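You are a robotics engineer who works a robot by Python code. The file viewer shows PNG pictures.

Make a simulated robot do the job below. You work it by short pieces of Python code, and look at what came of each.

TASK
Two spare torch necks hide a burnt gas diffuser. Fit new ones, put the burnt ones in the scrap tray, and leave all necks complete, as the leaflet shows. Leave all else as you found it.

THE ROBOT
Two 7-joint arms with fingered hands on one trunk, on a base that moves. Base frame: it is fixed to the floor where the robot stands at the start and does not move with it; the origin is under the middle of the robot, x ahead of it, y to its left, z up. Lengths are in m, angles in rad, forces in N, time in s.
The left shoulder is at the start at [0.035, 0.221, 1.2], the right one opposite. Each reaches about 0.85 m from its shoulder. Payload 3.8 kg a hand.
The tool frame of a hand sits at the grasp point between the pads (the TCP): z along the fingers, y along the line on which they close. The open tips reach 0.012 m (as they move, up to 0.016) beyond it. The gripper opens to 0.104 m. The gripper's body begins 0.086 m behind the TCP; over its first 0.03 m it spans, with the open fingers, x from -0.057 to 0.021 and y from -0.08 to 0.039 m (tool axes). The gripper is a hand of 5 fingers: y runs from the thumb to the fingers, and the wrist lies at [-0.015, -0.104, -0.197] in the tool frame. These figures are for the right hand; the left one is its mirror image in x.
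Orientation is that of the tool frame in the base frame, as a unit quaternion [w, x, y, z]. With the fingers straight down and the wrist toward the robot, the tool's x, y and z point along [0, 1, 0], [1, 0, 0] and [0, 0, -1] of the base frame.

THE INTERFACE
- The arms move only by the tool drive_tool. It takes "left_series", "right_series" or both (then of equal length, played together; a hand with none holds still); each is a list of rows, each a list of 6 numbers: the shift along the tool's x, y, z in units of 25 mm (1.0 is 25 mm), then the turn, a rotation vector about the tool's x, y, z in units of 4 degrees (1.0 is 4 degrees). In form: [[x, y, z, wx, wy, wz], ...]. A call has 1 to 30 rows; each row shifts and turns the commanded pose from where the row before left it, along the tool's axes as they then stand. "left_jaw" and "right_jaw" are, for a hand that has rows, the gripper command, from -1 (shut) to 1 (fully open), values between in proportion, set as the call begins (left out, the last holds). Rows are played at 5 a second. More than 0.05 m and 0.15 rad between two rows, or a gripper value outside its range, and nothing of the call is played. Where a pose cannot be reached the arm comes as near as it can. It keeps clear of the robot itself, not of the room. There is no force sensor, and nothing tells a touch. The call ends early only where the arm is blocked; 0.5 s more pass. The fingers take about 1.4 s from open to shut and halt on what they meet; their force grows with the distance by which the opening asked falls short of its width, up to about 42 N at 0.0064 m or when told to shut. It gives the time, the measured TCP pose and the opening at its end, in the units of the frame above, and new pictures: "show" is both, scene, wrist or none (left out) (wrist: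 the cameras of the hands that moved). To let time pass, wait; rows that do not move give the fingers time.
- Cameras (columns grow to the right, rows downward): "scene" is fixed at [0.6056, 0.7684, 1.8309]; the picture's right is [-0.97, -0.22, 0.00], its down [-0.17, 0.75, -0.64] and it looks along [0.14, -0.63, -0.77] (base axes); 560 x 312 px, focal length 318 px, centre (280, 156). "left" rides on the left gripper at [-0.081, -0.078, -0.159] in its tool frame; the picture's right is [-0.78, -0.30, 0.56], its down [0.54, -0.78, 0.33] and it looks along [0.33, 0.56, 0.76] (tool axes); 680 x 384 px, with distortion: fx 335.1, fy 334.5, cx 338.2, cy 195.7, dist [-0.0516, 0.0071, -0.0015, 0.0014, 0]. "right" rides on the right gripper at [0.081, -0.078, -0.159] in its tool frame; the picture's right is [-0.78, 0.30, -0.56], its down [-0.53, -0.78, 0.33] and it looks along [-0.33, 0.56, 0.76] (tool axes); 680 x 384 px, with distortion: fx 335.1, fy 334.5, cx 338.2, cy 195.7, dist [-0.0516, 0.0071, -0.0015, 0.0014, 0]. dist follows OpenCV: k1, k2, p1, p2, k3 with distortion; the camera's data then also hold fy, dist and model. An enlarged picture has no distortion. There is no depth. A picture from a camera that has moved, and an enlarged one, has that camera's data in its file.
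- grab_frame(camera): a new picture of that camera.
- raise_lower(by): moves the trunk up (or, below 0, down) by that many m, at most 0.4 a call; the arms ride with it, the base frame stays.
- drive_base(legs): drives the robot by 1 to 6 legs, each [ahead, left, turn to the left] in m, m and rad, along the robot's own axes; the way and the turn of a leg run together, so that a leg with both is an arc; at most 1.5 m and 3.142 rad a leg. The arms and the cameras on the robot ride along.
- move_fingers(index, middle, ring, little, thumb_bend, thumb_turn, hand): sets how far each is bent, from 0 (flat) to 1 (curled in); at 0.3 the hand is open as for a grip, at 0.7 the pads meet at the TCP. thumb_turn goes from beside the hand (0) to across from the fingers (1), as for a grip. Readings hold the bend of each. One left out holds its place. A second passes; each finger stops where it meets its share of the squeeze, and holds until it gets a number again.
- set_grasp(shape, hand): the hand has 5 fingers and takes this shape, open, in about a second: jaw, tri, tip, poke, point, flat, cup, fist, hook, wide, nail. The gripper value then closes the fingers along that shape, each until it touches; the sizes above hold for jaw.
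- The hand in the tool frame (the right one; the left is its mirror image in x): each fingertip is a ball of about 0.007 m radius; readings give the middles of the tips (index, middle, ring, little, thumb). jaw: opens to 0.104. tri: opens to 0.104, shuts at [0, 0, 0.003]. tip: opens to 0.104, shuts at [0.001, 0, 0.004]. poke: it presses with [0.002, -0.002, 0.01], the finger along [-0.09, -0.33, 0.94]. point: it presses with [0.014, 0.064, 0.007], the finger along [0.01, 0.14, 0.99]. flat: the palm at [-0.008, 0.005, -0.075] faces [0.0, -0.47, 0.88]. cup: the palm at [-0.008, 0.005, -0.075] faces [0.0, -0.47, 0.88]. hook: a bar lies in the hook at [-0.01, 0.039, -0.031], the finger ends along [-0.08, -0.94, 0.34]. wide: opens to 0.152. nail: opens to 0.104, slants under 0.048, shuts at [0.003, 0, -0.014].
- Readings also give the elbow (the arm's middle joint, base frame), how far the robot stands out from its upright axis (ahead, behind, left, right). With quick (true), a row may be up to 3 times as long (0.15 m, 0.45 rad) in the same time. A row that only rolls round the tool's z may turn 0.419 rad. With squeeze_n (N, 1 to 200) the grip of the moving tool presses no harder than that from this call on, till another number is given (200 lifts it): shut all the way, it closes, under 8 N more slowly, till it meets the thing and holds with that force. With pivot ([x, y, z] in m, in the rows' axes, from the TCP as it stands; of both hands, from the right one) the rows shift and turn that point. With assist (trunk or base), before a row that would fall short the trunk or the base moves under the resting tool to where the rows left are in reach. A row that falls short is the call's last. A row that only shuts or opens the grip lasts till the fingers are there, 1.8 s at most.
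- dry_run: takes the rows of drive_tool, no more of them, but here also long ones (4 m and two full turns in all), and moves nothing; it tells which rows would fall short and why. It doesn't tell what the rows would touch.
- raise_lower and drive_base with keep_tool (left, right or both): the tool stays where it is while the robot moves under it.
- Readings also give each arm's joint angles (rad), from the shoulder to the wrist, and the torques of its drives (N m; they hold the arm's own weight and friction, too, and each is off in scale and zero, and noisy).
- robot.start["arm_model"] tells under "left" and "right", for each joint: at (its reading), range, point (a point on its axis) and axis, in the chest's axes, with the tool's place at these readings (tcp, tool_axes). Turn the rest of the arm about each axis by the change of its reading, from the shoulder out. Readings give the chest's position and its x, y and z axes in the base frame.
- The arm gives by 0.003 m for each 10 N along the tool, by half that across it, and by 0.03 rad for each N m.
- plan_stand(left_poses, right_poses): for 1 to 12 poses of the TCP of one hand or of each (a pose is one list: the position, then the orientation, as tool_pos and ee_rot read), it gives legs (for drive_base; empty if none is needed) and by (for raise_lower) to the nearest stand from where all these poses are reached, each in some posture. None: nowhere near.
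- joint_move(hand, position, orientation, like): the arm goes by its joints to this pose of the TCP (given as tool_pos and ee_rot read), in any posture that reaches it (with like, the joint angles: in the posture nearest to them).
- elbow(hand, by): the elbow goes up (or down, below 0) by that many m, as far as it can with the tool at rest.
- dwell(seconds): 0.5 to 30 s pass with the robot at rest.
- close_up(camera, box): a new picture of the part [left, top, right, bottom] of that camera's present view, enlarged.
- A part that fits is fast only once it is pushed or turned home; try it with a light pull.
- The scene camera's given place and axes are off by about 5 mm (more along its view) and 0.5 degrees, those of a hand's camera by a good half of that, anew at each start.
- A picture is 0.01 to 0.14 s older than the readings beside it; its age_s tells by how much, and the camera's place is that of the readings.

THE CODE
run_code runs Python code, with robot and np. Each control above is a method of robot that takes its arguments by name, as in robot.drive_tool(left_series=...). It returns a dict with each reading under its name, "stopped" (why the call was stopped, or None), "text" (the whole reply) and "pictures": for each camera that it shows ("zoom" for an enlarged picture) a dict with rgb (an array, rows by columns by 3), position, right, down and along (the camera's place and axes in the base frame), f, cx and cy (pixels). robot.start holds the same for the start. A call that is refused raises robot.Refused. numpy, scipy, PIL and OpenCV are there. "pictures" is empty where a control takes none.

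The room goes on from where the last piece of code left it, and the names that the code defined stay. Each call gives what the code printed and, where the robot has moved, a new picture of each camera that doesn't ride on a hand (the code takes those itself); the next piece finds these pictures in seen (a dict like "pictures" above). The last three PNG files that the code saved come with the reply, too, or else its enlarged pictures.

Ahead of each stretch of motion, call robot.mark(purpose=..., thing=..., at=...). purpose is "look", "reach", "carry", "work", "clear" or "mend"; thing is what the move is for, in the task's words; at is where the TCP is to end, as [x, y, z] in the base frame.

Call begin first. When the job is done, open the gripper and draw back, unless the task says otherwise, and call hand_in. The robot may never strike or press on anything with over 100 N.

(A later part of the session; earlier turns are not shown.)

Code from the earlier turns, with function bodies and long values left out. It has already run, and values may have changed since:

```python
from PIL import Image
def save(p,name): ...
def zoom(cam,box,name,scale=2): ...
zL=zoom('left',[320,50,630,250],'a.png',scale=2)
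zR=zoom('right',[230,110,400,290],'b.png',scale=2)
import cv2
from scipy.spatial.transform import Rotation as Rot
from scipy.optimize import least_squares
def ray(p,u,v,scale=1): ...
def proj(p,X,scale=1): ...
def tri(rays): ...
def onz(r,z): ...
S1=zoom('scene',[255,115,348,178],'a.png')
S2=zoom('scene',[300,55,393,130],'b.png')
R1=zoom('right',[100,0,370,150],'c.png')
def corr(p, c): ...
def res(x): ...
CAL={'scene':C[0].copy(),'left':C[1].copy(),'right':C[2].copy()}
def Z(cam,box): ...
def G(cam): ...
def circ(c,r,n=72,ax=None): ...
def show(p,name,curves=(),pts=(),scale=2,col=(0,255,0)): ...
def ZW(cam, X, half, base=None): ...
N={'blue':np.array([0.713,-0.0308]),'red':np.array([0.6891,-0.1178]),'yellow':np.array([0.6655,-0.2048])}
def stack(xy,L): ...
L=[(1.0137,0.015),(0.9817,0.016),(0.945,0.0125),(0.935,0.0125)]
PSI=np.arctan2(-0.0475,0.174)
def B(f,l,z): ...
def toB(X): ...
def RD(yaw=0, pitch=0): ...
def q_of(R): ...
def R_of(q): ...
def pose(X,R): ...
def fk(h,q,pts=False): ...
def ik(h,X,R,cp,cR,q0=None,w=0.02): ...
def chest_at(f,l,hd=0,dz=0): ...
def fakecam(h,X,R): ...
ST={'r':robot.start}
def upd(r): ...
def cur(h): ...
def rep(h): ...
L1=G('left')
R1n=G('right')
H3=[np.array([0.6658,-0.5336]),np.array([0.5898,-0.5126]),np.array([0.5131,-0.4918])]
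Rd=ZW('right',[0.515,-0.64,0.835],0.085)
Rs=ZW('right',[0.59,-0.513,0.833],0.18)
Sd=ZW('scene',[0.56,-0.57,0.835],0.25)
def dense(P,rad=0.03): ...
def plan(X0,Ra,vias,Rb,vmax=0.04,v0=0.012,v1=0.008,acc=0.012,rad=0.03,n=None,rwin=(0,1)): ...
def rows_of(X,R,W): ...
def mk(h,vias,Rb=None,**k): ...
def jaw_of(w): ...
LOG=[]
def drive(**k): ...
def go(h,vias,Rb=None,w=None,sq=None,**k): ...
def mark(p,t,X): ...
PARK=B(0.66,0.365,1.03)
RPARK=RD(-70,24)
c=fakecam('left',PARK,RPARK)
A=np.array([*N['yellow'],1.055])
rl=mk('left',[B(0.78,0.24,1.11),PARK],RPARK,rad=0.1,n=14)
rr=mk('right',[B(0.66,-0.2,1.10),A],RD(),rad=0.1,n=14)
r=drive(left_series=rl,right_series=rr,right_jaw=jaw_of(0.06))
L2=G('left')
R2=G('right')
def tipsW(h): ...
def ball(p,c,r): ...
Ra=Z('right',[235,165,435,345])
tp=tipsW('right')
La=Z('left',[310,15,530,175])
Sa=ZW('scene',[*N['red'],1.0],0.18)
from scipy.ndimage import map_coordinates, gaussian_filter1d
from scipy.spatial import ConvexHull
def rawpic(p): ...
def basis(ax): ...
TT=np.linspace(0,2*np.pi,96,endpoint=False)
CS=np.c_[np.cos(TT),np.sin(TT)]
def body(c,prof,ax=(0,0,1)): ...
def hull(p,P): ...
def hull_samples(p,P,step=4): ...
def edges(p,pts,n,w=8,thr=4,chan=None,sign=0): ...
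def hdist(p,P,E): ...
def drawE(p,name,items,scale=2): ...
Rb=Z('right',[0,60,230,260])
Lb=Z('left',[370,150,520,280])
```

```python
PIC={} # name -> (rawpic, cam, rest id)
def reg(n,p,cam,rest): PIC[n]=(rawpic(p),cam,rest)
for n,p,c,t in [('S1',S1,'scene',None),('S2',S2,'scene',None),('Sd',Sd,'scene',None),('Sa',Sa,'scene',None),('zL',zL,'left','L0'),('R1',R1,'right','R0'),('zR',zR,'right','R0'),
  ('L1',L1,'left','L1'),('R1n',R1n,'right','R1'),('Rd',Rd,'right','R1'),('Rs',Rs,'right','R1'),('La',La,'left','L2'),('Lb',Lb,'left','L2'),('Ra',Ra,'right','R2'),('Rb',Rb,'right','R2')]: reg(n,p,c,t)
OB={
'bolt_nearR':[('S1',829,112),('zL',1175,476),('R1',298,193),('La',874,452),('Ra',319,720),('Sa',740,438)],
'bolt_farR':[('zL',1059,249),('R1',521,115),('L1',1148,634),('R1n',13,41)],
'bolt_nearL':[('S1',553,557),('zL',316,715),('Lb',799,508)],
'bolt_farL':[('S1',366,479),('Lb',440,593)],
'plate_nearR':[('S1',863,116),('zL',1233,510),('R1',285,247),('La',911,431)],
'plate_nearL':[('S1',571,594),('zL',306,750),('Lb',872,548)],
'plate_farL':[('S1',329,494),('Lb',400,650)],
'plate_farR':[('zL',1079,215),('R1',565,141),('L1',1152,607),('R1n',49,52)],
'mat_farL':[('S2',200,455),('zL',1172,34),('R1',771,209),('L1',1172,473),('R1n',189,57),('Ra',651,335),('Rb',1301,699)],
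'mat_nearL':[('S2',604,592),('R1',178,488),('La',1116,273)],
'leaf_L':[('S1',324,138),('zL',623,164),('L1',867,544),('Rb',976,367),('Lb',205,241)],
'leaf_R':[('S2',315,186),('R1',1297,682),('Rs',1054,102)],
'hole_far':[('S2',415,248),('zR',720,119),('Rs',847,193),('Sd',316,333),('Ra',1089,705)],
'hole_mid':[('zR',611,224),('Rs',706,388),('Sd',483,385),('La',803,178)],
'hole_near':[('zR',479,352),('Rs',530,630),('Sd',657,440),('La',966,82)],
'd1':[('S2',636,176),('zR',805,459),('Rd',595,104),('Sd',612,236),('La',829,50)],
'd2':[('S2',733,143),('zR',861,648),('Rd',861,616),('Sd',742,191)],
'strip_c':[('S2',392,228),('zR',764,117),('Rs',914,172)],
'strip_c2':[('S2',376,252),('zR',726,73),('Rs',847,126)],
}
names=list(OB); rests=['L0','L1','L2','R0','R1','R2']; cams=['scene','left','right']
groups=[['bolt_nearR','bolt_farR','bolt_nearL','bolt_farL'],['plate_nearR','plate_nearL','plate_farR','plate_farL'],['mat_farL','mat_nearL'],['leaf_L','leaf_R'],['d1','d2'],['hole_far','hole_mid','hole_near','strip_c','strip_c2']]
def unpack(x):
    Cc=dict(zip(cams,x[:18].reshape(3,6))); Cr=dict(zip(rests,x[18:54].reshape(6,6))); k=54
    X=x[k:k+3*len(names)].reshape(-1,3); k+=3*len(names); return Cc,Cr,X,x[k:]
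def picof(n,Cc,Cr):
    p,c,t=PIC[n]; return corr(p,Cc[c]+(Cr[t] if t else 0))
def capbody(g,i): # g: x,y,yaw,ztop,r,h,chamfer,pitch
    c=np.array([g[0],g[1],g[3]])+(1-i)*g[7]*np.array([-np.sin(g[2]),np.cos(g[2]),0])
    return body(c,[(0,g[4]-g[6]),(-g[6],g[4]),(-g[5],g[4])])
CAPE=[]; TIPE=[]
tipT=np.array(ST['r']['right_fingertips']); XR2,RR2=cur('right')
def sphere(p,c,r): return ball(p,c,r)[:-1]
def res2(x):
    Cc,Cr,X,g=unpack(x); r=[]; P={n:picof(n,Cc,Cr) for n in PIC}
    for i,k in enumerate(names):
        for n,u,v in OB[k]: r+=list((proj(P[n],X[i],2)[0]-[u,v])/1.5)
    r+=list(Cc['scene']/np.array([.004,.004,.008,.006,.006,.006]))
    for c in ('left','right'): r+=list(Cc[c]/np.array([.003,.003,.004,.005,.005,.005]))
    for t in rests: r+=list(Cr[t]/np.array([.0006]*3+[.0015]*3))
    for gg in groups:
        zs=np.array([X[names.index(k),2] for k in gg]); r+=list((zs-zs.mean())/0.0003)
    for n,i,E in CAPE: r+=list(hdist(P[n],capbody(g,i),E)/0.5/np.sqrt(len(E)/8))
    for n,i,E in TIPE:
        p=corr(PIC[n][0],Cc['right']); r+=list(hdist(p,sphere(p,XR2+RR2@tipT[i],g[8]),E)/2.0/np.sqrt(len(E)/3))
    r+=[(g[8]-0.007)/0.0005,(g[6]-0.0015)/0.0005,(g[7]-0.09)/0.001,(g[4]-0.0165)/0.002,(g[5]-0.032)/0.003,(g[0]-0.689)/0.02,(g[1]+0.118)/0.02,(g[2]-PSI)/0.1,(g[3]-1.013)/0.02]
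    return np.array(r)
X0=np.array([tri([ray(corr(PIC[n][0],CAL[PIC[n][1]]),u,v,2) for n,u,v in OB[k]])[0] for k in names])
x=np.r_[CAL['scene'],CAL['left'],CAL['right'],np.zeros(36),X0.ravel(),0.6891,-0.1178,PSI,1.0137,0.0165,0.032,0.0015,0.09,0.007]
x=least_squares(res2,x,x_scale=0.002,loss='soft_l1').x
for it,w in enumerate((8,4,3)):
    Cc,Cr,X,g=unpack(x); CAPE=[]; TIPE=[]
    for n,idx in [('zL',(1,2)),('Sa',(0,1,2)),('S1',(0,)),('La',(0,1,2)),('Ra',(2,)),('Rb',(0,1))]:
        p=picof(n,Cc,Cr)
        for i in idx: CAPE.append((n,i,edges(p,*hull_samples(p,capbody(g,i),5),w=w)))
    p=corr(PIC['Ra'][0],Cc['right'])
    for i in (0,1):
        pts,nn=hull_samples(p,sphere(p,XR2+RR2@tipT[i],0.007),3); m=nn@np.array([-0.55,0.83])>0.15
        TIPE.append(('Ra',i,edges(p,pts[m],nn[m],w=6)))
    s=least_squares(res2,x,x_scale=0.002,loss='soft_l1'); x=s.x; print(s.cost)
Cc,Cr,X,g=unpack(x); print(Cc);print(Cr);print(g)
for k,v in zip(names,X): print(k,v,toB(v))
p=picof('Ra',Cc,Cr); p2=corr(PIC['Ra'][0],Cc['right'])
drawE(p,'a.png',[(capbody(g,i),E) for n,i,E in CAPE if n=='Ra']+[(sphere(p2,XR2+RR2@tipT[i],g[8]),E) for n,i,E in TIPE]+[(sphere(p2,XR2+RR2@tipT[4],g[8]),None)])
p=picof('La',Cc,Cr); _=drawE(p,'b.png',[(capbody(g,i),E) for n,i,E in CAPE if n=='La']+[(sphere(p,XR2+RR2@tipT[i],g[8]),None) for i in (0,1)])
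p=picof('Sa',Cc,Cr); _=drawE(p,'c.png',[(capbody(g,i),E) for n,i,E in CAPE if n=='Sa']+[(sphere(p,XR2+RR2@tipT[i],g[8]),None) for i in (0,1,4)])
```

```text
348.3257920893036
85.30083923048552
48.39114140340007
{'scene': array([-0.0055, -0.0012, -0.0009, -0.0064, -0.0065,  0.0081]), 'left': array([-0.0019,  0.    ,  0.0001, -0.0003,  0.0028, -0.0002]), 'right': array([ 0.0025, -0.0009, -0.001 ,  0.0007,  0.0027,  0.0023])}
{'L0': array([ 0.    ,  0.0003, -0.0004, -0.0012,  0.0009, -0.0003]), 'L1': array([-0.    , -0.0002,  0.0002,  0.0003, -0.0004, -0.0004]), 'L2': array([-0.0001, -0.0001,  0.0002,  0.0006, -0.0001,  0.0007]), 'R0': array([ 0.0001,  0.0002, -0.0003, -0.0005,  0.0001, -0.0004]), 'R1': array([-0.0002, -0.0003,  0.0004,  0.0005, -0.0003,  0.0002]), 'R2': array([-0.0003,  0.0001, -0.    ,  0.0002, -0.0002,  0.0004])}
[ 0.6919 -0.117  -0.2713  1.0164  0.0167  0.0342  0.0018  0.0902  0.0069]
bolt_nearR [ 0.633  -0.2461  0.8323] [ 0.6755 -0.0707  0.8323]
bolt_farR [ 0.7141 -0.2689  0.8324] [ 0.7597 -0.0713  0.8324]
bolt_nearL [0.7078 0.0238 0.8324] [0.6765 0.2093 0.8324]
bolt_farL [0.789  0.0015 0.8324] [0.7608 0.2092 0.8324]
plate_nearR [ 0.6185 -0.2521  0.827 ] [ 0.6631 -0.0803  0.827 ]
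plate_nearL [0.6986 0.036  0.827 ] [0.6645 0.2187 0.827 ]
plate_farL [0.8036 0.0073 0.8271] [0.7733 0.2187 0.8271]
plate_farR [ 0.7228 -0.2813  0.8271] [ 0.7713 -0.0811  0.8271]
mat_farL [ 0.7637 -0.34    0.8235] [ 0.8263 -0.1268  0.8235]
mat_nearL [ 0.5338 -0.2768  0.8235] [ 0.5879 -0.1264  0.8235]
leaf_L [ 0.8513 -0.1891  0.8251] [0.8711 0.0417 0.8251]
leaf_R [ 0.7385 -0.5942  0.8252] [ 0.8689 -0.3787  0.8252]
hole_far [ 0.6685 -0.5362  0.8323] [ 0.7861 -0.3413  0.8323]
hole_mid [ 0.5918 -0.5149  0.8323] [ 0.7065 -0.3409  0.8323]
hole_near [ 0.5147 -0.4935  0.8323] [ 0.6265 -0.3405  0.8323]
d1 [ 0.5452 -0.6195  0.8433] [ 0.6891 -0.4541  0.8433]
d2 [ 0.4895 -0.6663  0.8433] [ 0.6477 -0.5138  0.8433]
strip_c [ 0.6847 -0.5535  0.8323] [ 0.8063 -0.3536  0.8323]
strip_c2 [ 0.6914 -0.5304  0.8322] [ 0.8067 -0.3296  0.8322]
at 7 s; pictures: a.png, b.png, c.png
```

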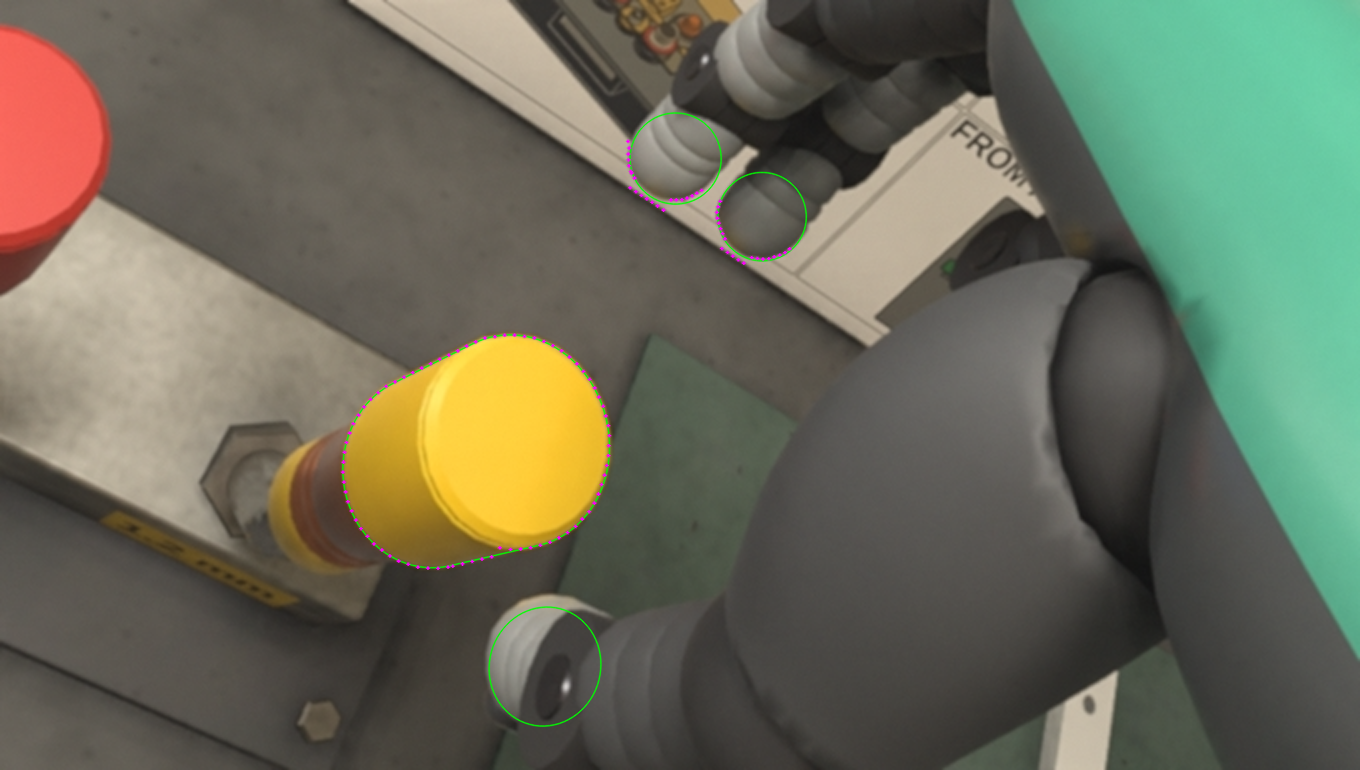

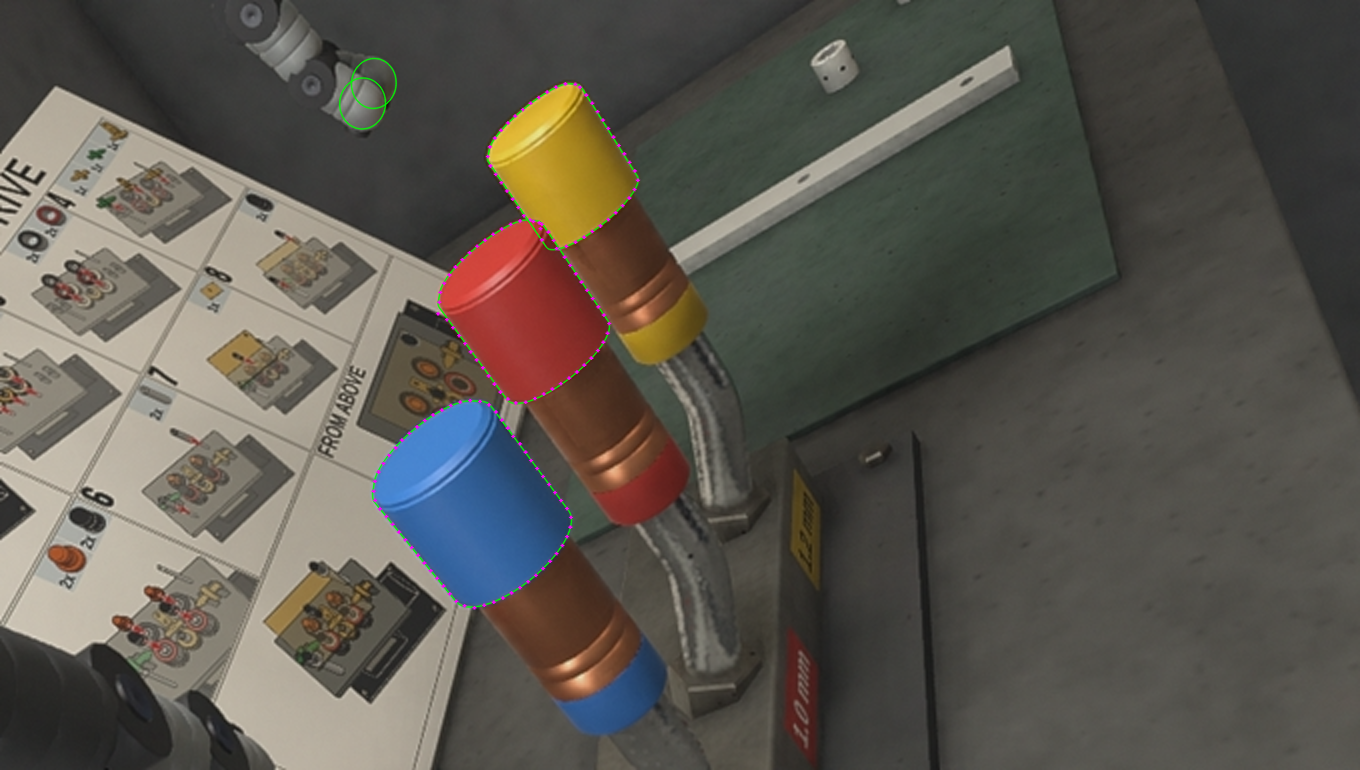

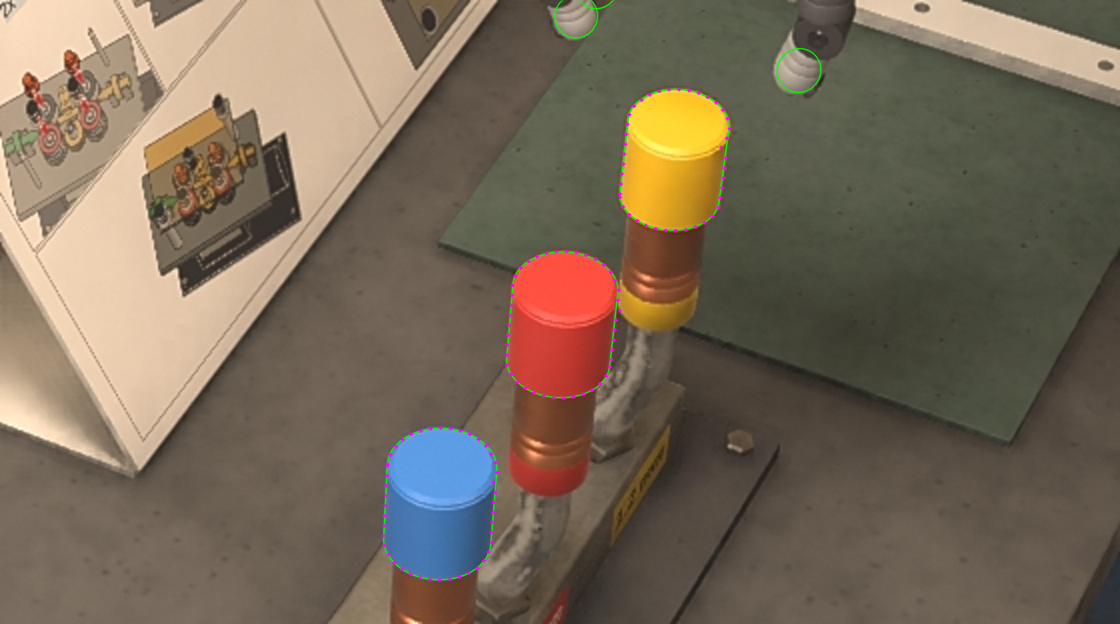

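```python
CAL={k:v.copy() for k,v in Cc.items()}; REST={'left':Cr['L2'].copy(),'right':np.zeros(6),'scene':np.zeros(6)}
def Z(cam,box):
    z=robot.close_up(camera=cam,box=[int(round(b)) for b in box])['pictures']['zoom']; q=corr(z,CAL[cam]+REST[cam]); q['raw']={k:v for k,v in z.items() if k!='rgb'}; q['cam']=cam; return q
def G(cam):
    z=robot.grab_frame(camera=cam)['pictures'][cam]; q=corr(z,CAL[cam]+REST[cam]); q['raw']={k:v for k,v in z.items() if k!='rgb'}; q['cam']=cam; return q
for i,k in enumerate(['blue','red','yellow']): N[k]=np.array([g[0],g[1]])+(1-i)*g[7]*np.array([-np.sin(g[2]),np.cos(g[2])])
PT=dict(zip(names,X)); ZM=0.8237; ZCAP=1.0164
CAP=[(0.0342,0.0149),(0.0324,0.0167),(0,0.0167)]
print(N)
def P3(xy,z): return np.array([xy[0],xy[1],z])
def gp(xy,z,r,R=None):
    # TCP place for a tri grip on an upright cylinder of radius r
    R=RD() if R is None else R
    yc=((r+.007)-np.sqrt((r+.007)**2-0.0088**2))/2
    return P3(xy,z)-R@np.array([0,yc,0])
T=gp(N['yellow'],1.003,0.0167)
mark('reach','yellow cap',T)
go('right',[T],RD(),vmax=0.02,v1=0.005); print(T)
def fitb(pics,c,prof,ax=(0,0,1),free='xyz',ws=(8,4,3),sig=None,mask=None,name=None,thr=4,quiet=False):
    # fit a convex body of revolution (base centre c, profile) to silhouettes; free: x y z t(ilt) r(adius)
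    c=np.array(c,float); ax=np.array(ax,float); ax/=np.linalg.norm(ax); v=np.zeros(6)
    sg=np.array([0.003 if 'x' in free else 1e-6,0.003 if 'y' in free else 1e-6,0.003 if 'z' in free else 1e-6]+[0.06 if 't' in free else 1e-6]*2+[0.001 if 'r' in free else 1e-6])
    if sig is not None: sg=np.array(sig,float)
    def bd(v): return body(c+v[:3],[(z,r+v[5]) for z,r in prof],ax+np.array([v[3],v[4],0]))
    for w in ws:
        Es=[]
        for p in pics:
            pts,nn=hull_samples(p,bd(v),4)
            if mask is not None: m=mask(p,pts,nn); pts,nn=pts[m],nn[m]
            Es.append(edges(p,pts,nn,w=w,thr=thr))
        f=lambda u: np.r_[np.concatenate([hdist(p,bd(u*sg),E)/0.6 for p,E in zip(pics,Es) if len(E)]),u*0.5]
        s=least_squares(f,v/sg,loss='cauchy',diff_step=None); v=s.x*sg
    a=ax+np.array([v[3],v[4],0]); a/=np.linalg.norm(a)
    inl=[(int((np.abs(hdist(p,bd(v),E))<0.8).sum()),len(E)) for p,E in zip(pics,Es)]
    if not quiet: print('fit c',c+v[:3],'B',toB(c+v[:3]),'tilt(f,l)deg',np.degrees(toB(a)[:2]).round(2),'dr',round(v[5],5),'inl',inl)
    ims=[drawE(p,None,[(bd(v),E)]) for p,E in zip(pics,Es)]
    if name: 
        for im,nm in zip(ims,name): Image.fromarray(im).save(nm)
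    return c+v[:3],a,v[5]
def inT(X,h='right'): x,R=cur(h); return R.T@(np.array(X)-x)
pr=ZW('right',P3(N['yellow'],1.0),0.055); pL=ZW('left',P3(N['yellow'],1.0),0.09)
c,a,_=fitb([pr],P3(N['yellow'],ZCAP-0.0342),CAP,free='xy',name=['a.png']); print('in tool',inT(c),ST['r']['right_fingertips'])
tp=tipsW('right'); show(pL,'b.png',[ball(pL,tp[i],0.007) for i in (0,4)])
```

```text
{'blue': array([ 0.7161, -0.0301]), 'red': array([ 0.6919, -0.117 ]), 'yellow': array([ 0.6677, -0.2039])}
right t 8.5 pos [ 0.6658 -0.2035  1.0035] B [ 0.6959 -0.021   1.0035] rot [ 0.    0.   -0.06] w 0.0586 q [1.035, 0.651, -0.942, 2.183, 0.634, -1.77, 1.103]
[ 0.6669 -0.2036  1.003 ]
fit c [ 0.6678 -0.2009  0.9822] B [ 0.6972 -0.0179  0.9822] tilt(f,l)deg [-0.  0.] dr -0.00023 inl [(132, 189)]
in tool [0.003  0.0013 0.0213] [[0.0085, 0.0371, 0.0034], [-0.0091, 0.0376, 0.0041], [-0.0247, -0.0068, -0.0549], [-0.0373, -0.0077, -0.062], [0.0005, -0.0374, 0.0035]]
at 9 s; pictures: scene, a.png, b.png
```

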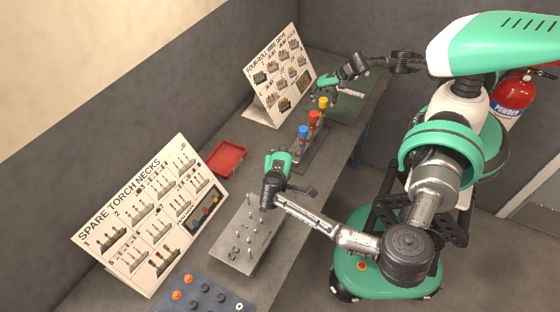

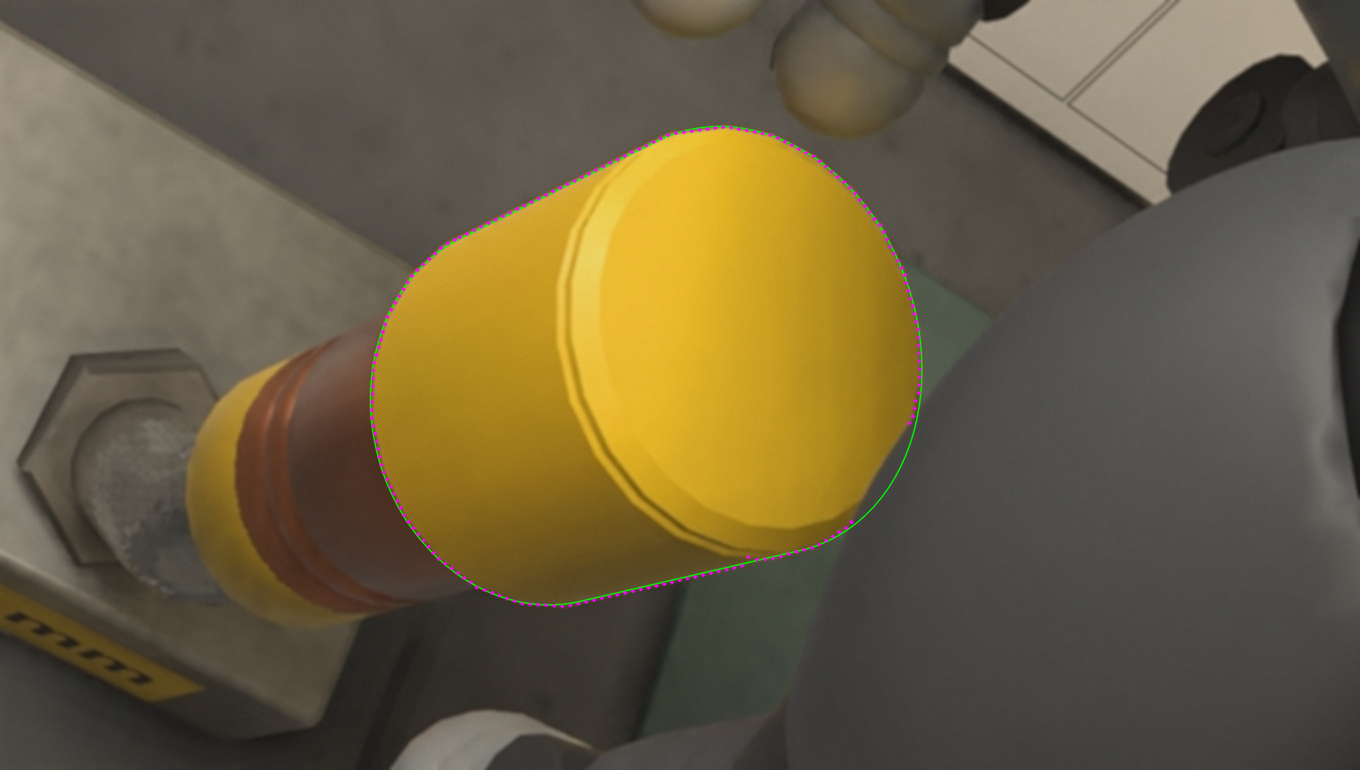

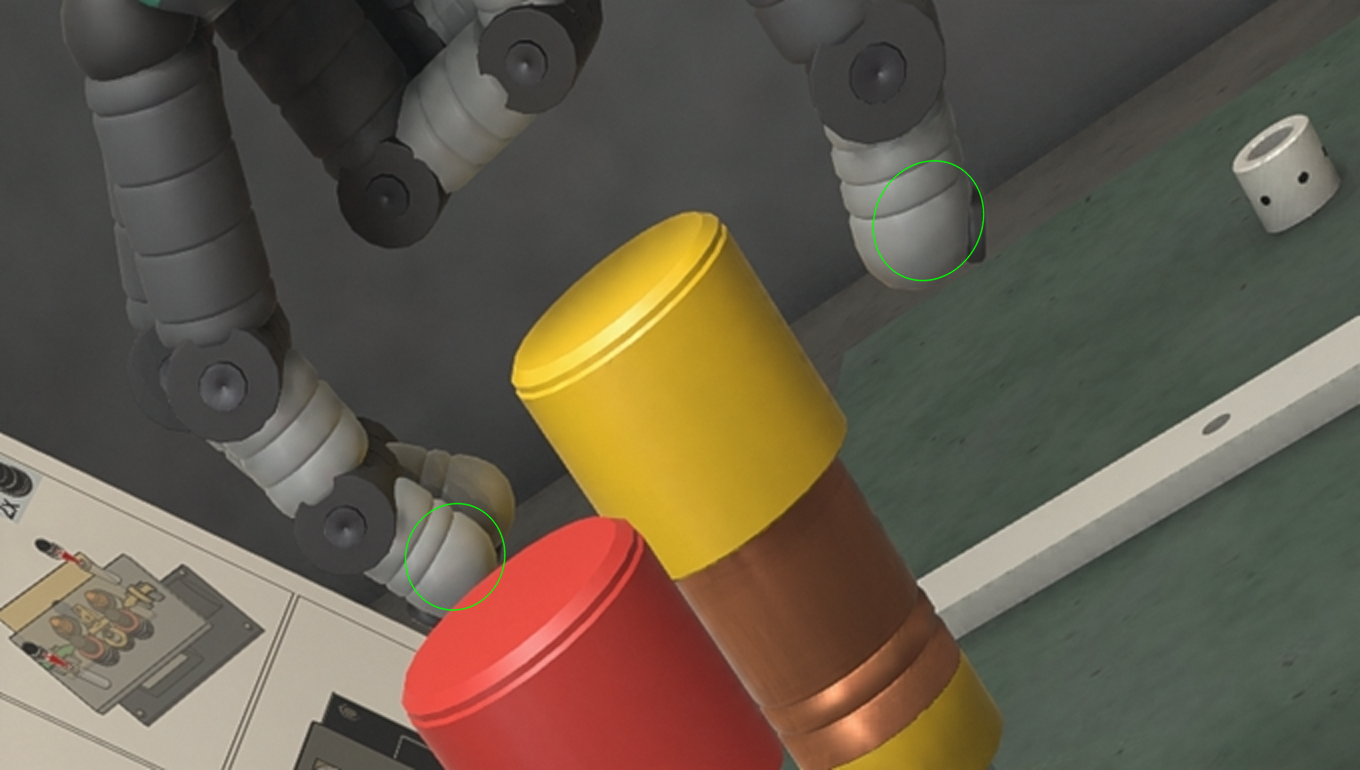

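```python
def camInTool(p,pos,q):
    R=R_of(np.array(q)/np.linalg.norm(q)); raw=rawpic(p); M=np.c_[raw['right'],raw['down'],raw['along']]
    return R.T@(raw['position']-np.array(pos)), (R.T@M)[:,2]
print(camInTool(zR,robot.start['right_tool_pos'],robot.start['right_ee_rot']))
print(camInTool(R1n,[0.4563,-0.5733,1.0934],[-0.001,0.794,0.607,-0.001]))
print(camInTool(Ra,LOG[0][4],LOG[0][5]))
print(camInTool(pr,LOG[1][4],LOG[1][5]))
print(camInTool(zL,robot.start['left_tool_pos'],robot.start['left_ee_rot']))
print(camInTool(L1,[0.797,-0.1979,1.1029],[-0.001,0.794,0.608,-0.001]))
print(camInTool(La,LOG[0][2],LOG[0][3]))
print(camInTool(pL,LOG[1][2],LOG[1][3]))
print(rawpic(La)['position'],rawpic(pL)['position'],LOG[0][2],LOG[1][2])
print(rawpic(Ra)['position'],rawpic(pr)['position'],rawpic(Ra)['along'],rawpic(pr)['along'],LOG[0][5],LOG[1][5])
r=robot.grab_frame(camera='right'); print(r['text'], r.keys()); print(r['pictures']['right']['position'])
print(ST['r']['text'])
```

```text
(array([ 0.0821, -0.0767, -0.1596]), array([-0.3348,  0.5553,  0.7613]))
(array([ 0.0801, -0.0788, -0.1586]), array([-0.334 ,  0.5569,  0.7605]))
(array([ 0.0813, -0.0782, -0.1597]), array([-0.3353,  0.5544,  0.7617]))
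(array([ 0.0838, -0.0775, -0.158 ]), array([-0.3341,  0.5553,  0.7617]))
(array([-0.0816, -0.0768, -0.1587]), array([0.3338, 0.5566, 0.7607]))
(array([-0.0816, -0.0787, -0.1584]), array([0.3353, 0.5568, 0.76  ]))
(array([-0.0812, -0.0782, -0.1583]), array([0.3356, 0.5543, 0.7616]))
(array([-0.0814, -0.078 , -0.1583]), array([0.3364, 0.5537, 0.7617]))
[0.6426 0.3082 1.1424] [0.6427 0.3082 1.1426] [0.7349, 0.1795, 1.0298] [0.7349, 0.1796, 1.0297]
[ 0.6129 -0.1055  1.214 ] [ 0.613  -0.1023  1.1615] [ 0.447  -0.469  -0.7617] [ 0.4482 -0.468  -0.7617] [0.0, 0.794, 0.607, 0.0] [0.0, 0.794, 0.607, 0.0]
taken dict_keys(['stopped', 'text', 'taken', 'pictures'])
[ 0.613  -0.1023  1.1615]
time: 8.5
left_tool_pos: [0.7349, 0.1796, 1.0297]
left_ee_rot: [0.209, 0.977, 0.042, 0.007]
left_width: 0.1038
left_shape: jaw
left_bend: [0.3, 0.3, 0.3, 0.3, 0.3, 0.97]
left_fingertips: [[-0.006, 0.0578, 0.0024], [0.0113, 0.0589, 0.0038], [0.0279, 0.0601, 0.0007], [0.0427, 0.0574, -0.0186], [-0.0006, -0.0594, 0.0023]]
left_joint angles: [0.443, 1.686, -0.522, 1.833, 2.721, -0.995, -1.461]
left_joint torques: [6.94, 10.5, 7.28, -1.14, 0.71, 0.08, -0.11]
left_elbow: [0.433, 0.4766, 1.2257]
right_tool_pos: [0.6658, -0.2035, 1.0035]
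right_ee_rot: [0.0, 0.794, 0.607, 0.0]
right_width: 0.0586
right_shape: tri
right_bend: [0.47, 0.47, 0.95, 0.96, 0.48, 1.0]
right_fingertips: [[0.0085, 0.0371, 0.0034], [-0.0091, 0.0376, 0.0041], [-0.0247, -0.0068, -0.0549], [-0.0373, -0.0077, -0.062], [0.0005, -0.0374, 0.0035]]
right_joint angles: [1.035, 0.651, -0.942, 2.183, 0.634, -1.77, 1.103]
right_joint torques: [14.38, 0.51, 8.64, 1.5, -0.53, 0.39, -0.12]
right_elbow: [0.3843, -0.4355, 1.07]
right joints allow a turn about the tool's z of: [2.269, -4.014]
trunk travel left (down, up): [-0.275, 0.181]
robot x, y, heading: [0.2486, -0.0064, -0.269]
stands out: [0.525, 0.392, 0.573, 0.447]
chest position: [0.2436, -0.004, 1.2033]
chest axes: [[0.9612, -0.2612, -0.0883], [0.2622, 0.965, 0.0], [0.0852, -0.0231, 0.9961]]
at 9 s; pictures: none, as the robot has not moved
```

```python
def axes(p): 
    M=np.c_[p['right'],p['down'],p['along']]; U,_,Vt=np.linalg.svd(M); return U@Vt
def nq(q): return R_of(np.array(q)/np.linalg.norm(q))
pc=corr(rawpic(Ra),CAL['right']); Rt=nq(LOG[0][5])
TC={'right':(Rt.T@(pc['position']-np.array(LOG[0][4])),Rt.T@axes(pc))}
NOM={'right':(np.array([0.0812,-0.078,-0.159]),Rot.from_matrix([nq(q).T@axes(rawpic(p)) for p,q in [(zR,robot.start['right_ee_rot']),(R1n,[-0.001,0.794,0.607,-0.001]),(Ra,LOG[0][5]),(pr,LOG[1][5])]]).mean().as_matrix()),
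     'left':(np.array([-0.0812,-0.078,-0.159]),Rot.from_matrix([nq(q).T@axes(rawpic(p)) for p,q in [(zL,robot.start['left_ee_rot']),(L1,[-0.001,0.794,0.608,-0.001]),(La,LOG[0][3]),(pL,LOG[1][3])]]).mean().as_matrix())}
t,M=NOM['left']; TC['left']=(t+M@CAL['left'][:3],M@Rot.from_rotvec(CAL['left'][3:]).as_matrix())
t,M=NOM['right']; print('right via mean',t+M@CAL['right'][:3],'via rest2',TC['right'][0],np.degrees(Rot.from_matrix(TC['right'][1].T@M@Rot.from_rotvec(CAL['right'][3:]).as_matrix()).as_rotvec()))
EST={}; VAR={}
def meas(h):
    r=ST['r']; c=robot.grab_frame(camera=h)['pictures'][h]
    Rm=Rot.from_matrix([nq(r[h+'_ee_rot']),axes(c)@NOM[h][1].T]).mean().as_matrix()
    return (np.array(r[h+'_tool_pos'])+np.array(c['position'])-Rm@NOM[h][0])/2,Rm
def cur(h): return EST[h]
def setcam(z,cam):
    q=dict(z); q['raw']={k:v for k,v in z.items() if k!='rgb'}; q['cam']=cam
    if cam=='scene': q=corr(q,CAL['scene'])
    else:
        X,R=EST[cam]; t,M=TC[cam]; M=R@M; q['position']=X+R@t; q['right'],q['down'],q['along']=M[:,0],M[:,1],M[:,2]
    return q
def Z(cam,box): return setcam(robot.close_up(camera=cam,box=[int(round(b)) for b in box])['pictures']['zoom'],cam)
def G(cam): return setcam(robot.grab_frame(camera=cam)['pictures'][cam],cam)
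pl_=picof('La',Cc,Cr); Rl=axes(pl_)@TC['left'][1].T; EST['left']=(pl_['position']-Rl@TC['left'][0],Rl); VAR['left']=1e-8
EST['right']=meas('right'); VAR['right']=0.0006**2
print(EST['left'][0],meas('left')[0],EST['right'][0])
def rob(r): return np.sign(r)*np.sqrt(np.log1p(r*r))
def fitb(pics,c,prof,ax=(0,0,1),free='xyz',ws=(8,4,3),sig=None,mask=None,name=None,thr=4,quiet=False):
    c=np.array(c,float); ax=np.array(ax,float); ax/=np.linalg.norm(ax); v=np.zeros(6)
    sg=np.array([0.003 if 'x' in free else 1e-7,0.003 if 'y' in free else 1e-7,0.003 if 'z' in free else 1e-7]+[0.06 if 't' in free else 1e-7]*2+[0.001 if 'r' in free else 1e-8])
    if sig is not None: sg=np.array(sig,float)
    def bd(v): return body(c+v[:3],[(z,r+v[5]) for z,r in prof],ax+np.array([v[3],v[4],0]))
    for w in ws:
        Es=[]
        for p in pics:
            pts,nn=hull_samples(p,bd(v),4)
            if mask is not None: m=mask(p,pts,nn); pts,nn=pts[m],nn[m]
            Es.append(edges(p,pts,nn,w=w,thr=thr))
        sc_=max(0.6,w/5)
        f=lambda u: np.r_[np.concatenate([rob(hdist(p,bd(u*sg),E)/sc_)*0.5 for p,E in zip(pics,Es) if len(E)]),u]
        s=least_squares(f,v/sg,jac='3-point',diff_step=None); v=s.x*sg
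    a=ax+np.array([v[3],v[4],0]); a/=np.linalg.norm(a)
    inl=[(int((np.abs(hdist(p,bd(v),E))<0.8).sum()),len(E)) if len(E) else (0,0) for p,E in zip(pics,Es)]
    if not quiet: print('fit c',c+v[:3],'B',toB(c+v[:3]),'tilt(f,l)deg',np.degrees(toB(a)[:2]).round(2),'dr',round(v[5],5),'inl',inl)
    if name: 
        for p,E,nm in zip(pics,Es,name):
            if nm: drawE(p,nm,[(bd(v),E)])
    return c+v[:3],a,v[5]
pr=ZW('right',P3(N['yellow'],1.0),0.055); pL=ZW('left',P3(N['yellow'],1.0),0.09)
c,a,_=fitb([pr],P3(N['yellow'],ZCAP-0.0342),CAP,free='xyz',name=['a.png'],ws=(12,6,3)); print('in tool',inT(c))
c2,a,_=fitb([pL],P3(N['yellow'],ZCAP-0.0342),CAP,free='xyz',name=['b.png'])
```

```text
right via mean [ 0.08   -0.0771 -0.1615] via rest2 [ 0.0802 -0.0773 -0.1622] [ 0.083  -0.0039  0.0425]
[0.735  0.1793 1.029 ] [0.7349 0.1796 1.0293] [ 0.6664 -0.2023  1.003 ]
fit c [ 0.6675 -0.2032  0.9816] B [ 0.6974 -0.0203  0.9816] tilt(f,l)deg [0. 0.] dr 0.0 inl [(163, 187)]
in tool [-0.0006  0.0013  0.0214]
fit c [ 0.6678 -0.2037  0.9825] B [ 0.6979 -0.0206  0.9825] tilt(f,l)deg [ 0. -0.] dr 0.0 inl [(119, 125)]
at 9 s; pictures: a.png, b.png
```

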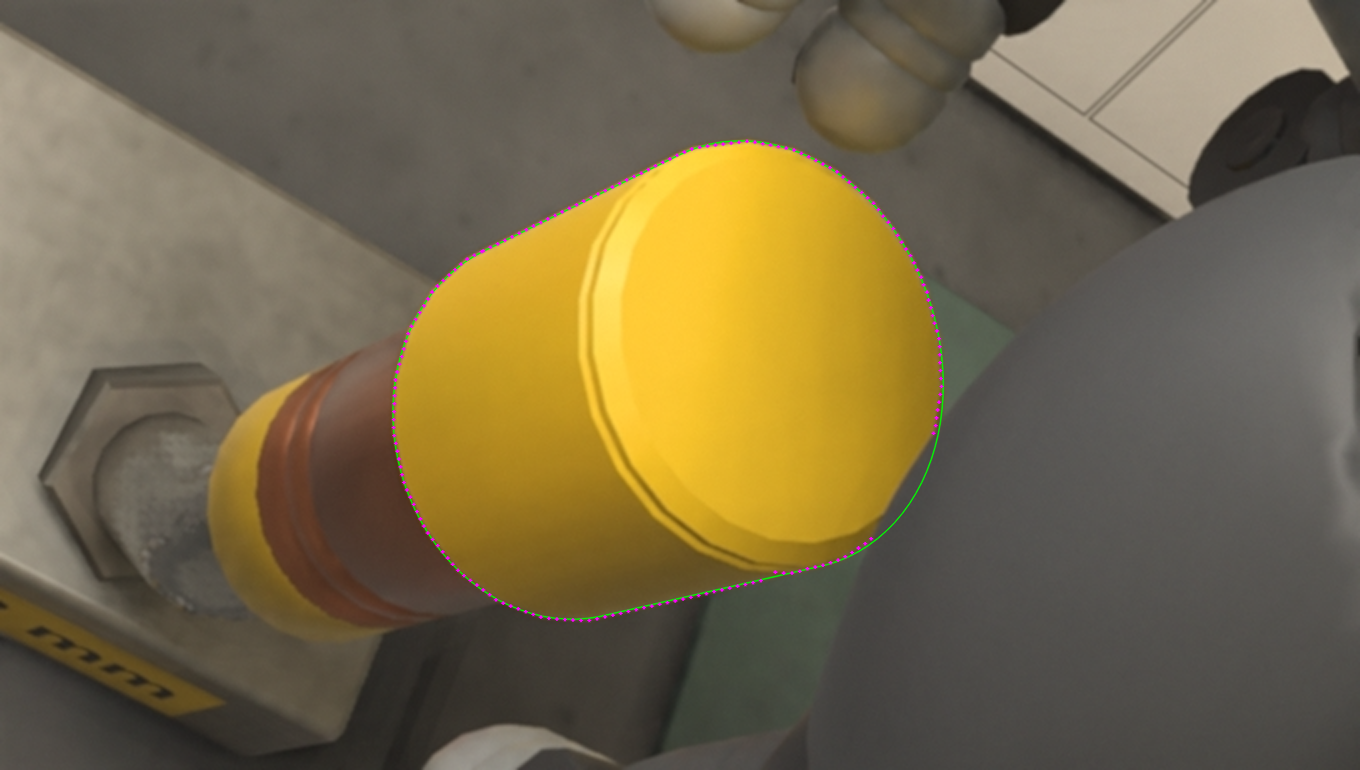

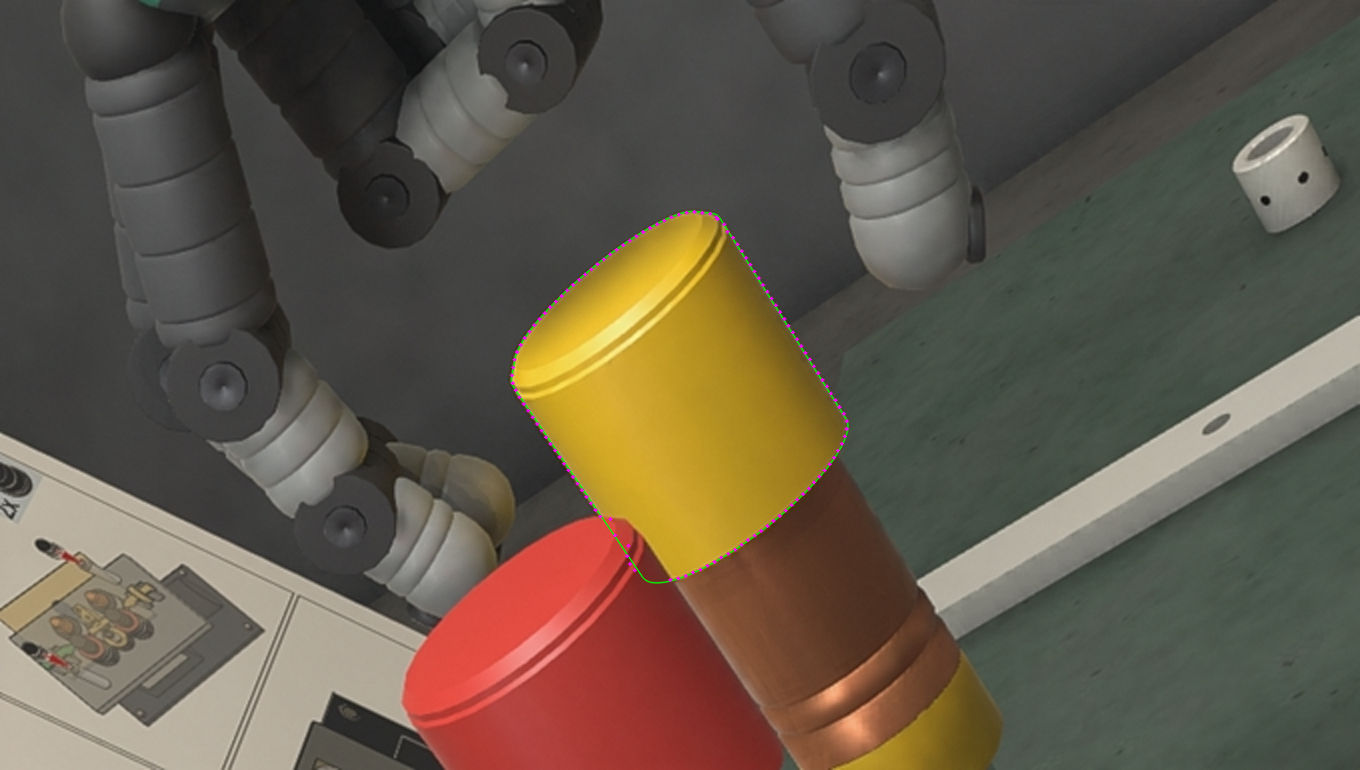

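```python
def shiftEST(h,d,var=0.0003**2): EST[h]=(EST[h][0]+np.array(d),EST[h][1]); VAR[h]=var
shiftEST('right',P3(N['yellow'],ZCAP-0.0342)-c)
def rep(h):
    r=ST['r']; X,R=cur(h); print(h,'t',r['time'],'B',toB(X),'innov mm',(toB(ST['inn'][h])*1000).round(1),'rot',np.degrees(Rot.from_matrix(RD().T@R).as_rotvec()).round(2),'w',r[h+'_width'],'q',r[h+'_joint angles'])
ST['inn']={}
def drive(**k):
    r=upd(robot.drive_tool(**k)); LOG.append((k,r['time'],r['left_tool_pos'],r['left_ee_rot'],r['right_tool_pos'],r['right_ee_rot']))
    for h in ('left','right'):
        if h+'_series' in k:
            X,R=EST[h]; dist=0
            for row in k[h+'_series']:
                X=X+R@np.array(row[:3])*0.025; R=R@Rot.from_rotvec(np.array(row[3:])*np.radians(4)).as_matrix(); dist+=np.linalg.norm(row[:3])*0.025
            Xm,Rm=meas(h); P=VAR[h]+0.00015**2+(0.002*dist)**2; inn=Xm-X; ST['inn'][h]=inn
            if r['stopped'] or np.linalg.norm(inn)>0.004: P=1; print('!! large deviation',h,inn)
            K=P/(P+0.0006**2); VAR[h]=(1-K)*P
            dR=Rot.from_matrix(R.T@Rm).as_rotvec(); kr=0.5 if np.linalg.norm(dR)<0.005 else 1
            EST[h]=(X+K*inn,R@Rot.from_rotvec(kr*dR).as_matrix()); rep(h)
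    return r
ZR=[0.0]*6
def grip(h,sq): 
    r=drive(**{h+'_series':[ZR],h+'_jaw':-1,'squeeze_n':sq}); print(np.array(r[h+'_fingertips'])[[0,1,4]].tolist()); return r
def opn(h,w): return drive(**{h+'_series':[ZR],h+'_jaw':jaw_of(w)})
mark('work','yellow cap',T+[0,0,0.045])
grip('right',20)
SEAT={('yellow','cap'):cur('right')[0].copy()}
X,R=cur('right'); go('right',[X+[0,0,0.045]],vmax=0.012,v0=0.003,acc=0.0015,v1=0.008)
pr=ZW('right',cur('right')[0]-[0,0,0.02],0.06); pL=ZW('left',P3(N['yellow'],1.0),0.11)
c,a,_=fitb([pr],cur('right')[0]+cur('right')[1]@np.array([-0.0006,0.0013,0.0214]),CAP,free='xyzt',name=['a.png']); print('in tool',inT(c))
show(pL,'b.png')
```

```text
right t 10.6 B [ 0.6965 -0.02    1.0034] innov mm [-0.3  1.  -0.6] rot [ 0.01  0.02 -0.07] w 0.0258 q [1.035, 0.651, -0.942, 2.183, 0.634, -1.77, 1.101]
[[0.0091, 0.0189, 0.0044], [-0.009, 0.0204, 0.0049], [-0.0002, -0.0213, 0.0031]]
right t 12.4 B [ 0.6962 -0.02    1.0486] innov mm [-1.2 -0.3  0.9] rot [ 0.    0.03 -0.08] w 0.0246 q [1.117, 0.609, -0.876, 2.176, 0.716, -1.869, 1.082]
fit c [ 0.6662 -0.2044  1.0274] B [ 0.6965 -0.0217  1.0274] tilt(f,l)deg [0.27 0.57] dr 0.0 inl [(126, 146)]
in tool [-0.0017  0.0003  0.0212]
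at 12 s; pictures: scene, a.png, b.png
```

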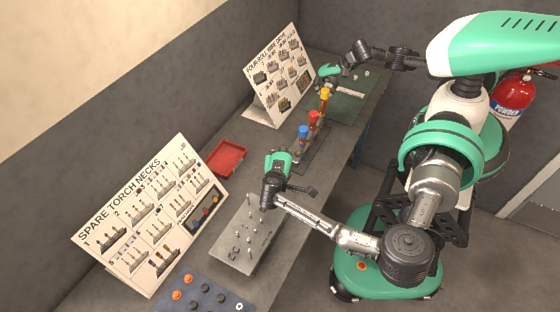

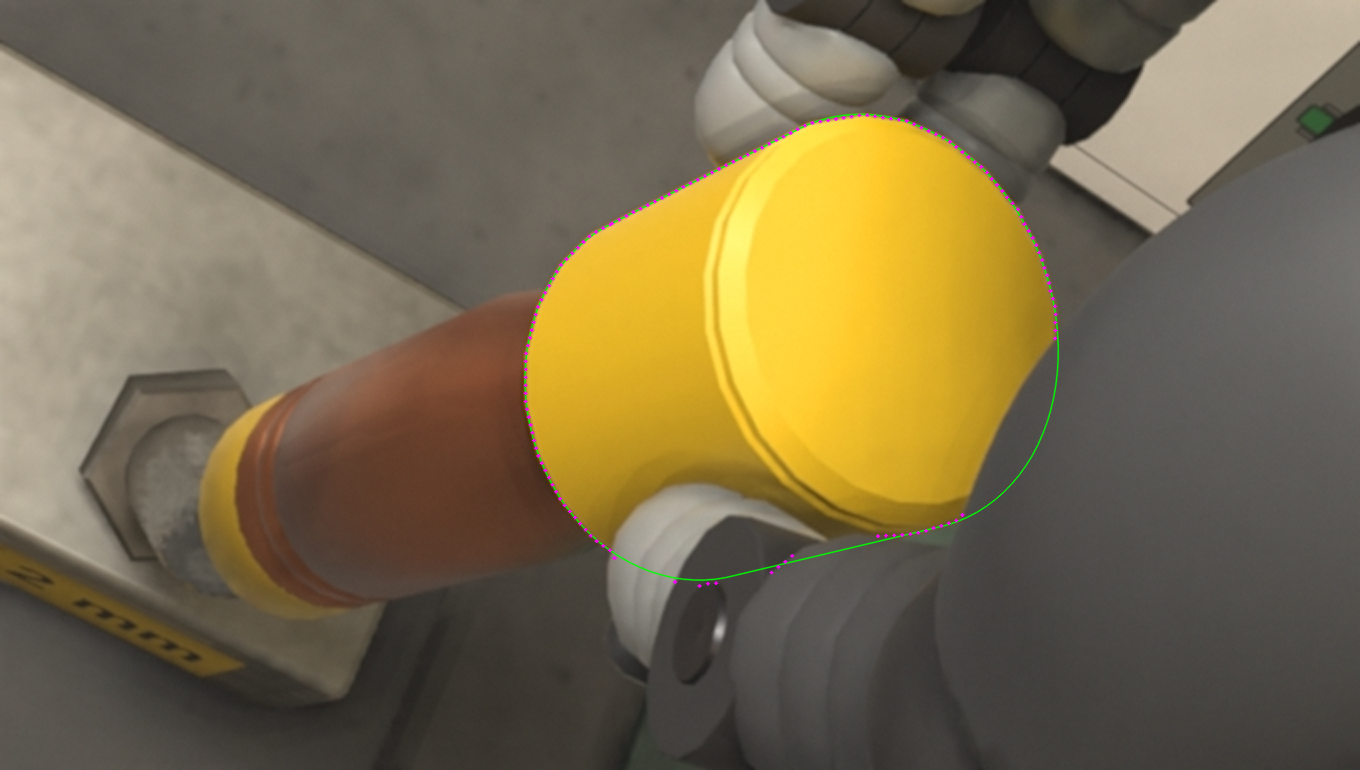

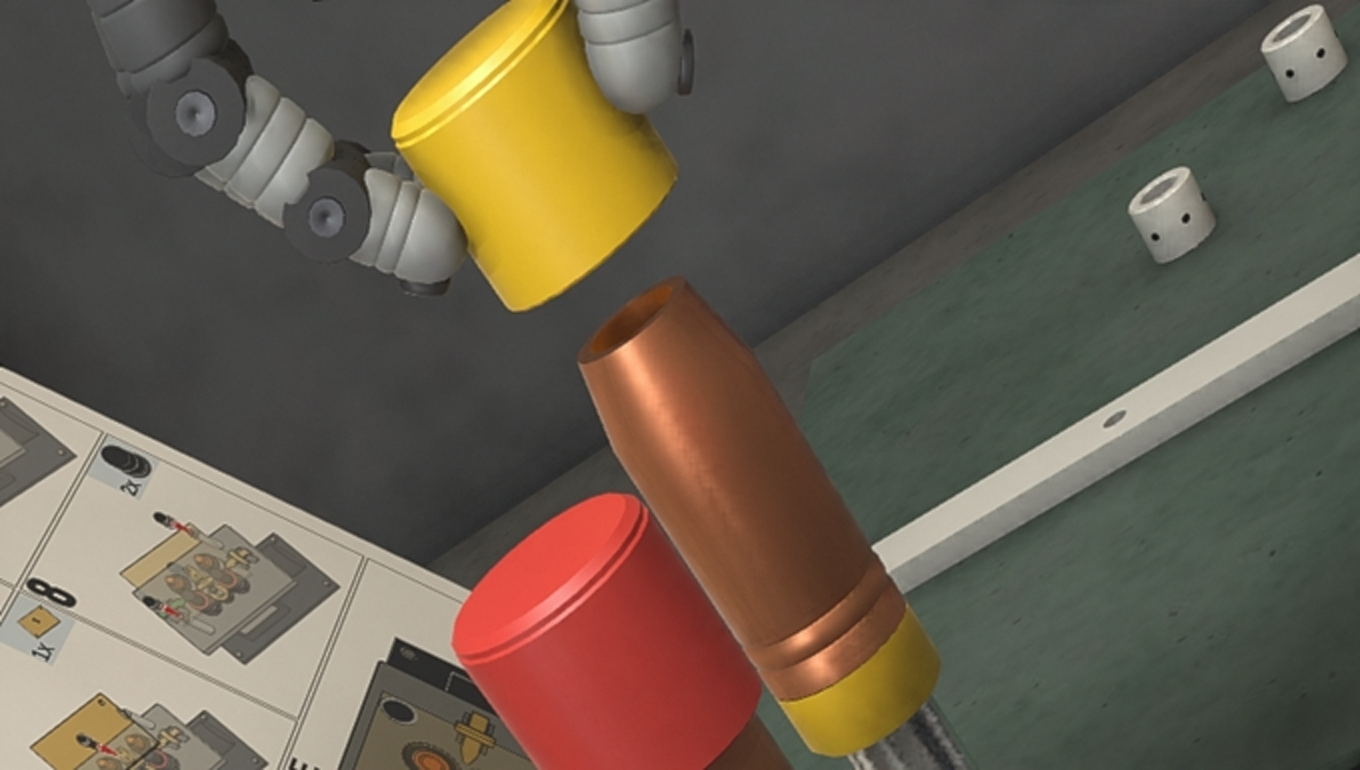

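```python
def fitp(pics,fn,p0,sg,ws=(8,4,3),mask=None,name=None,thr=4):
    p0=np.array(p0,float); sg=np.array(sg,float); u=np.zeros(len(p0))
    for w in ws:
        Es=[]
        for p in pics:
            pts,nn=hull_samples(p,fn(p0+u*sg),4)
            if mask is not None: m=mask(p,pts,nn); pts,nn=pts[m],nn[m]
            Es.append(edges(p,pts,nn,w=w,thr=thr))
        sc_=max(0.6,w/5)
        u=least_squares(lambda u: np.r_[np.concatenate([rob(hdist(p,fn(p0+u*sg),E)/sc_)*0.5 for p,E in zip(pics,Es) if len(E)]),u],u,jac='3-point').x
    v=p0+u*sg; print('fitp',v.round(5),[(int((np.abs(hdist(p,fn(v),E))<0.8).sum()),len(E)) for p,E in zip(pics,Es)])
    if name:
        for p,E,nm in zip(pics,Es,name): drawE(p,nm,[(fn(v),E)])
    return v
pL=ZW('left',P3(N['yellow'],0.98),0.10); pS=ZW('scene',P3(N['yellow'],0.98),0.18)
fn=lambda v: body([v[0],v[1],0],[(v[2],v[3]),(v[4],v[3]),(v[5],v[6])])
v=fitp([pL,pS],fn,[*N['yellow'],0.943,0.013,0.993,1.013,0.0095],[0.0005,0.0005,0.003,0.001,0.003,0.003,0.001],name=['a.png','b.png'])
```

```text
fitp [ 0.6677 -0.2038  0.946   0.0135  0.9973  1.0142  0.0102] [(99, 157), (48, 57)]
at 12 s; pictures: a.png, b.png
```

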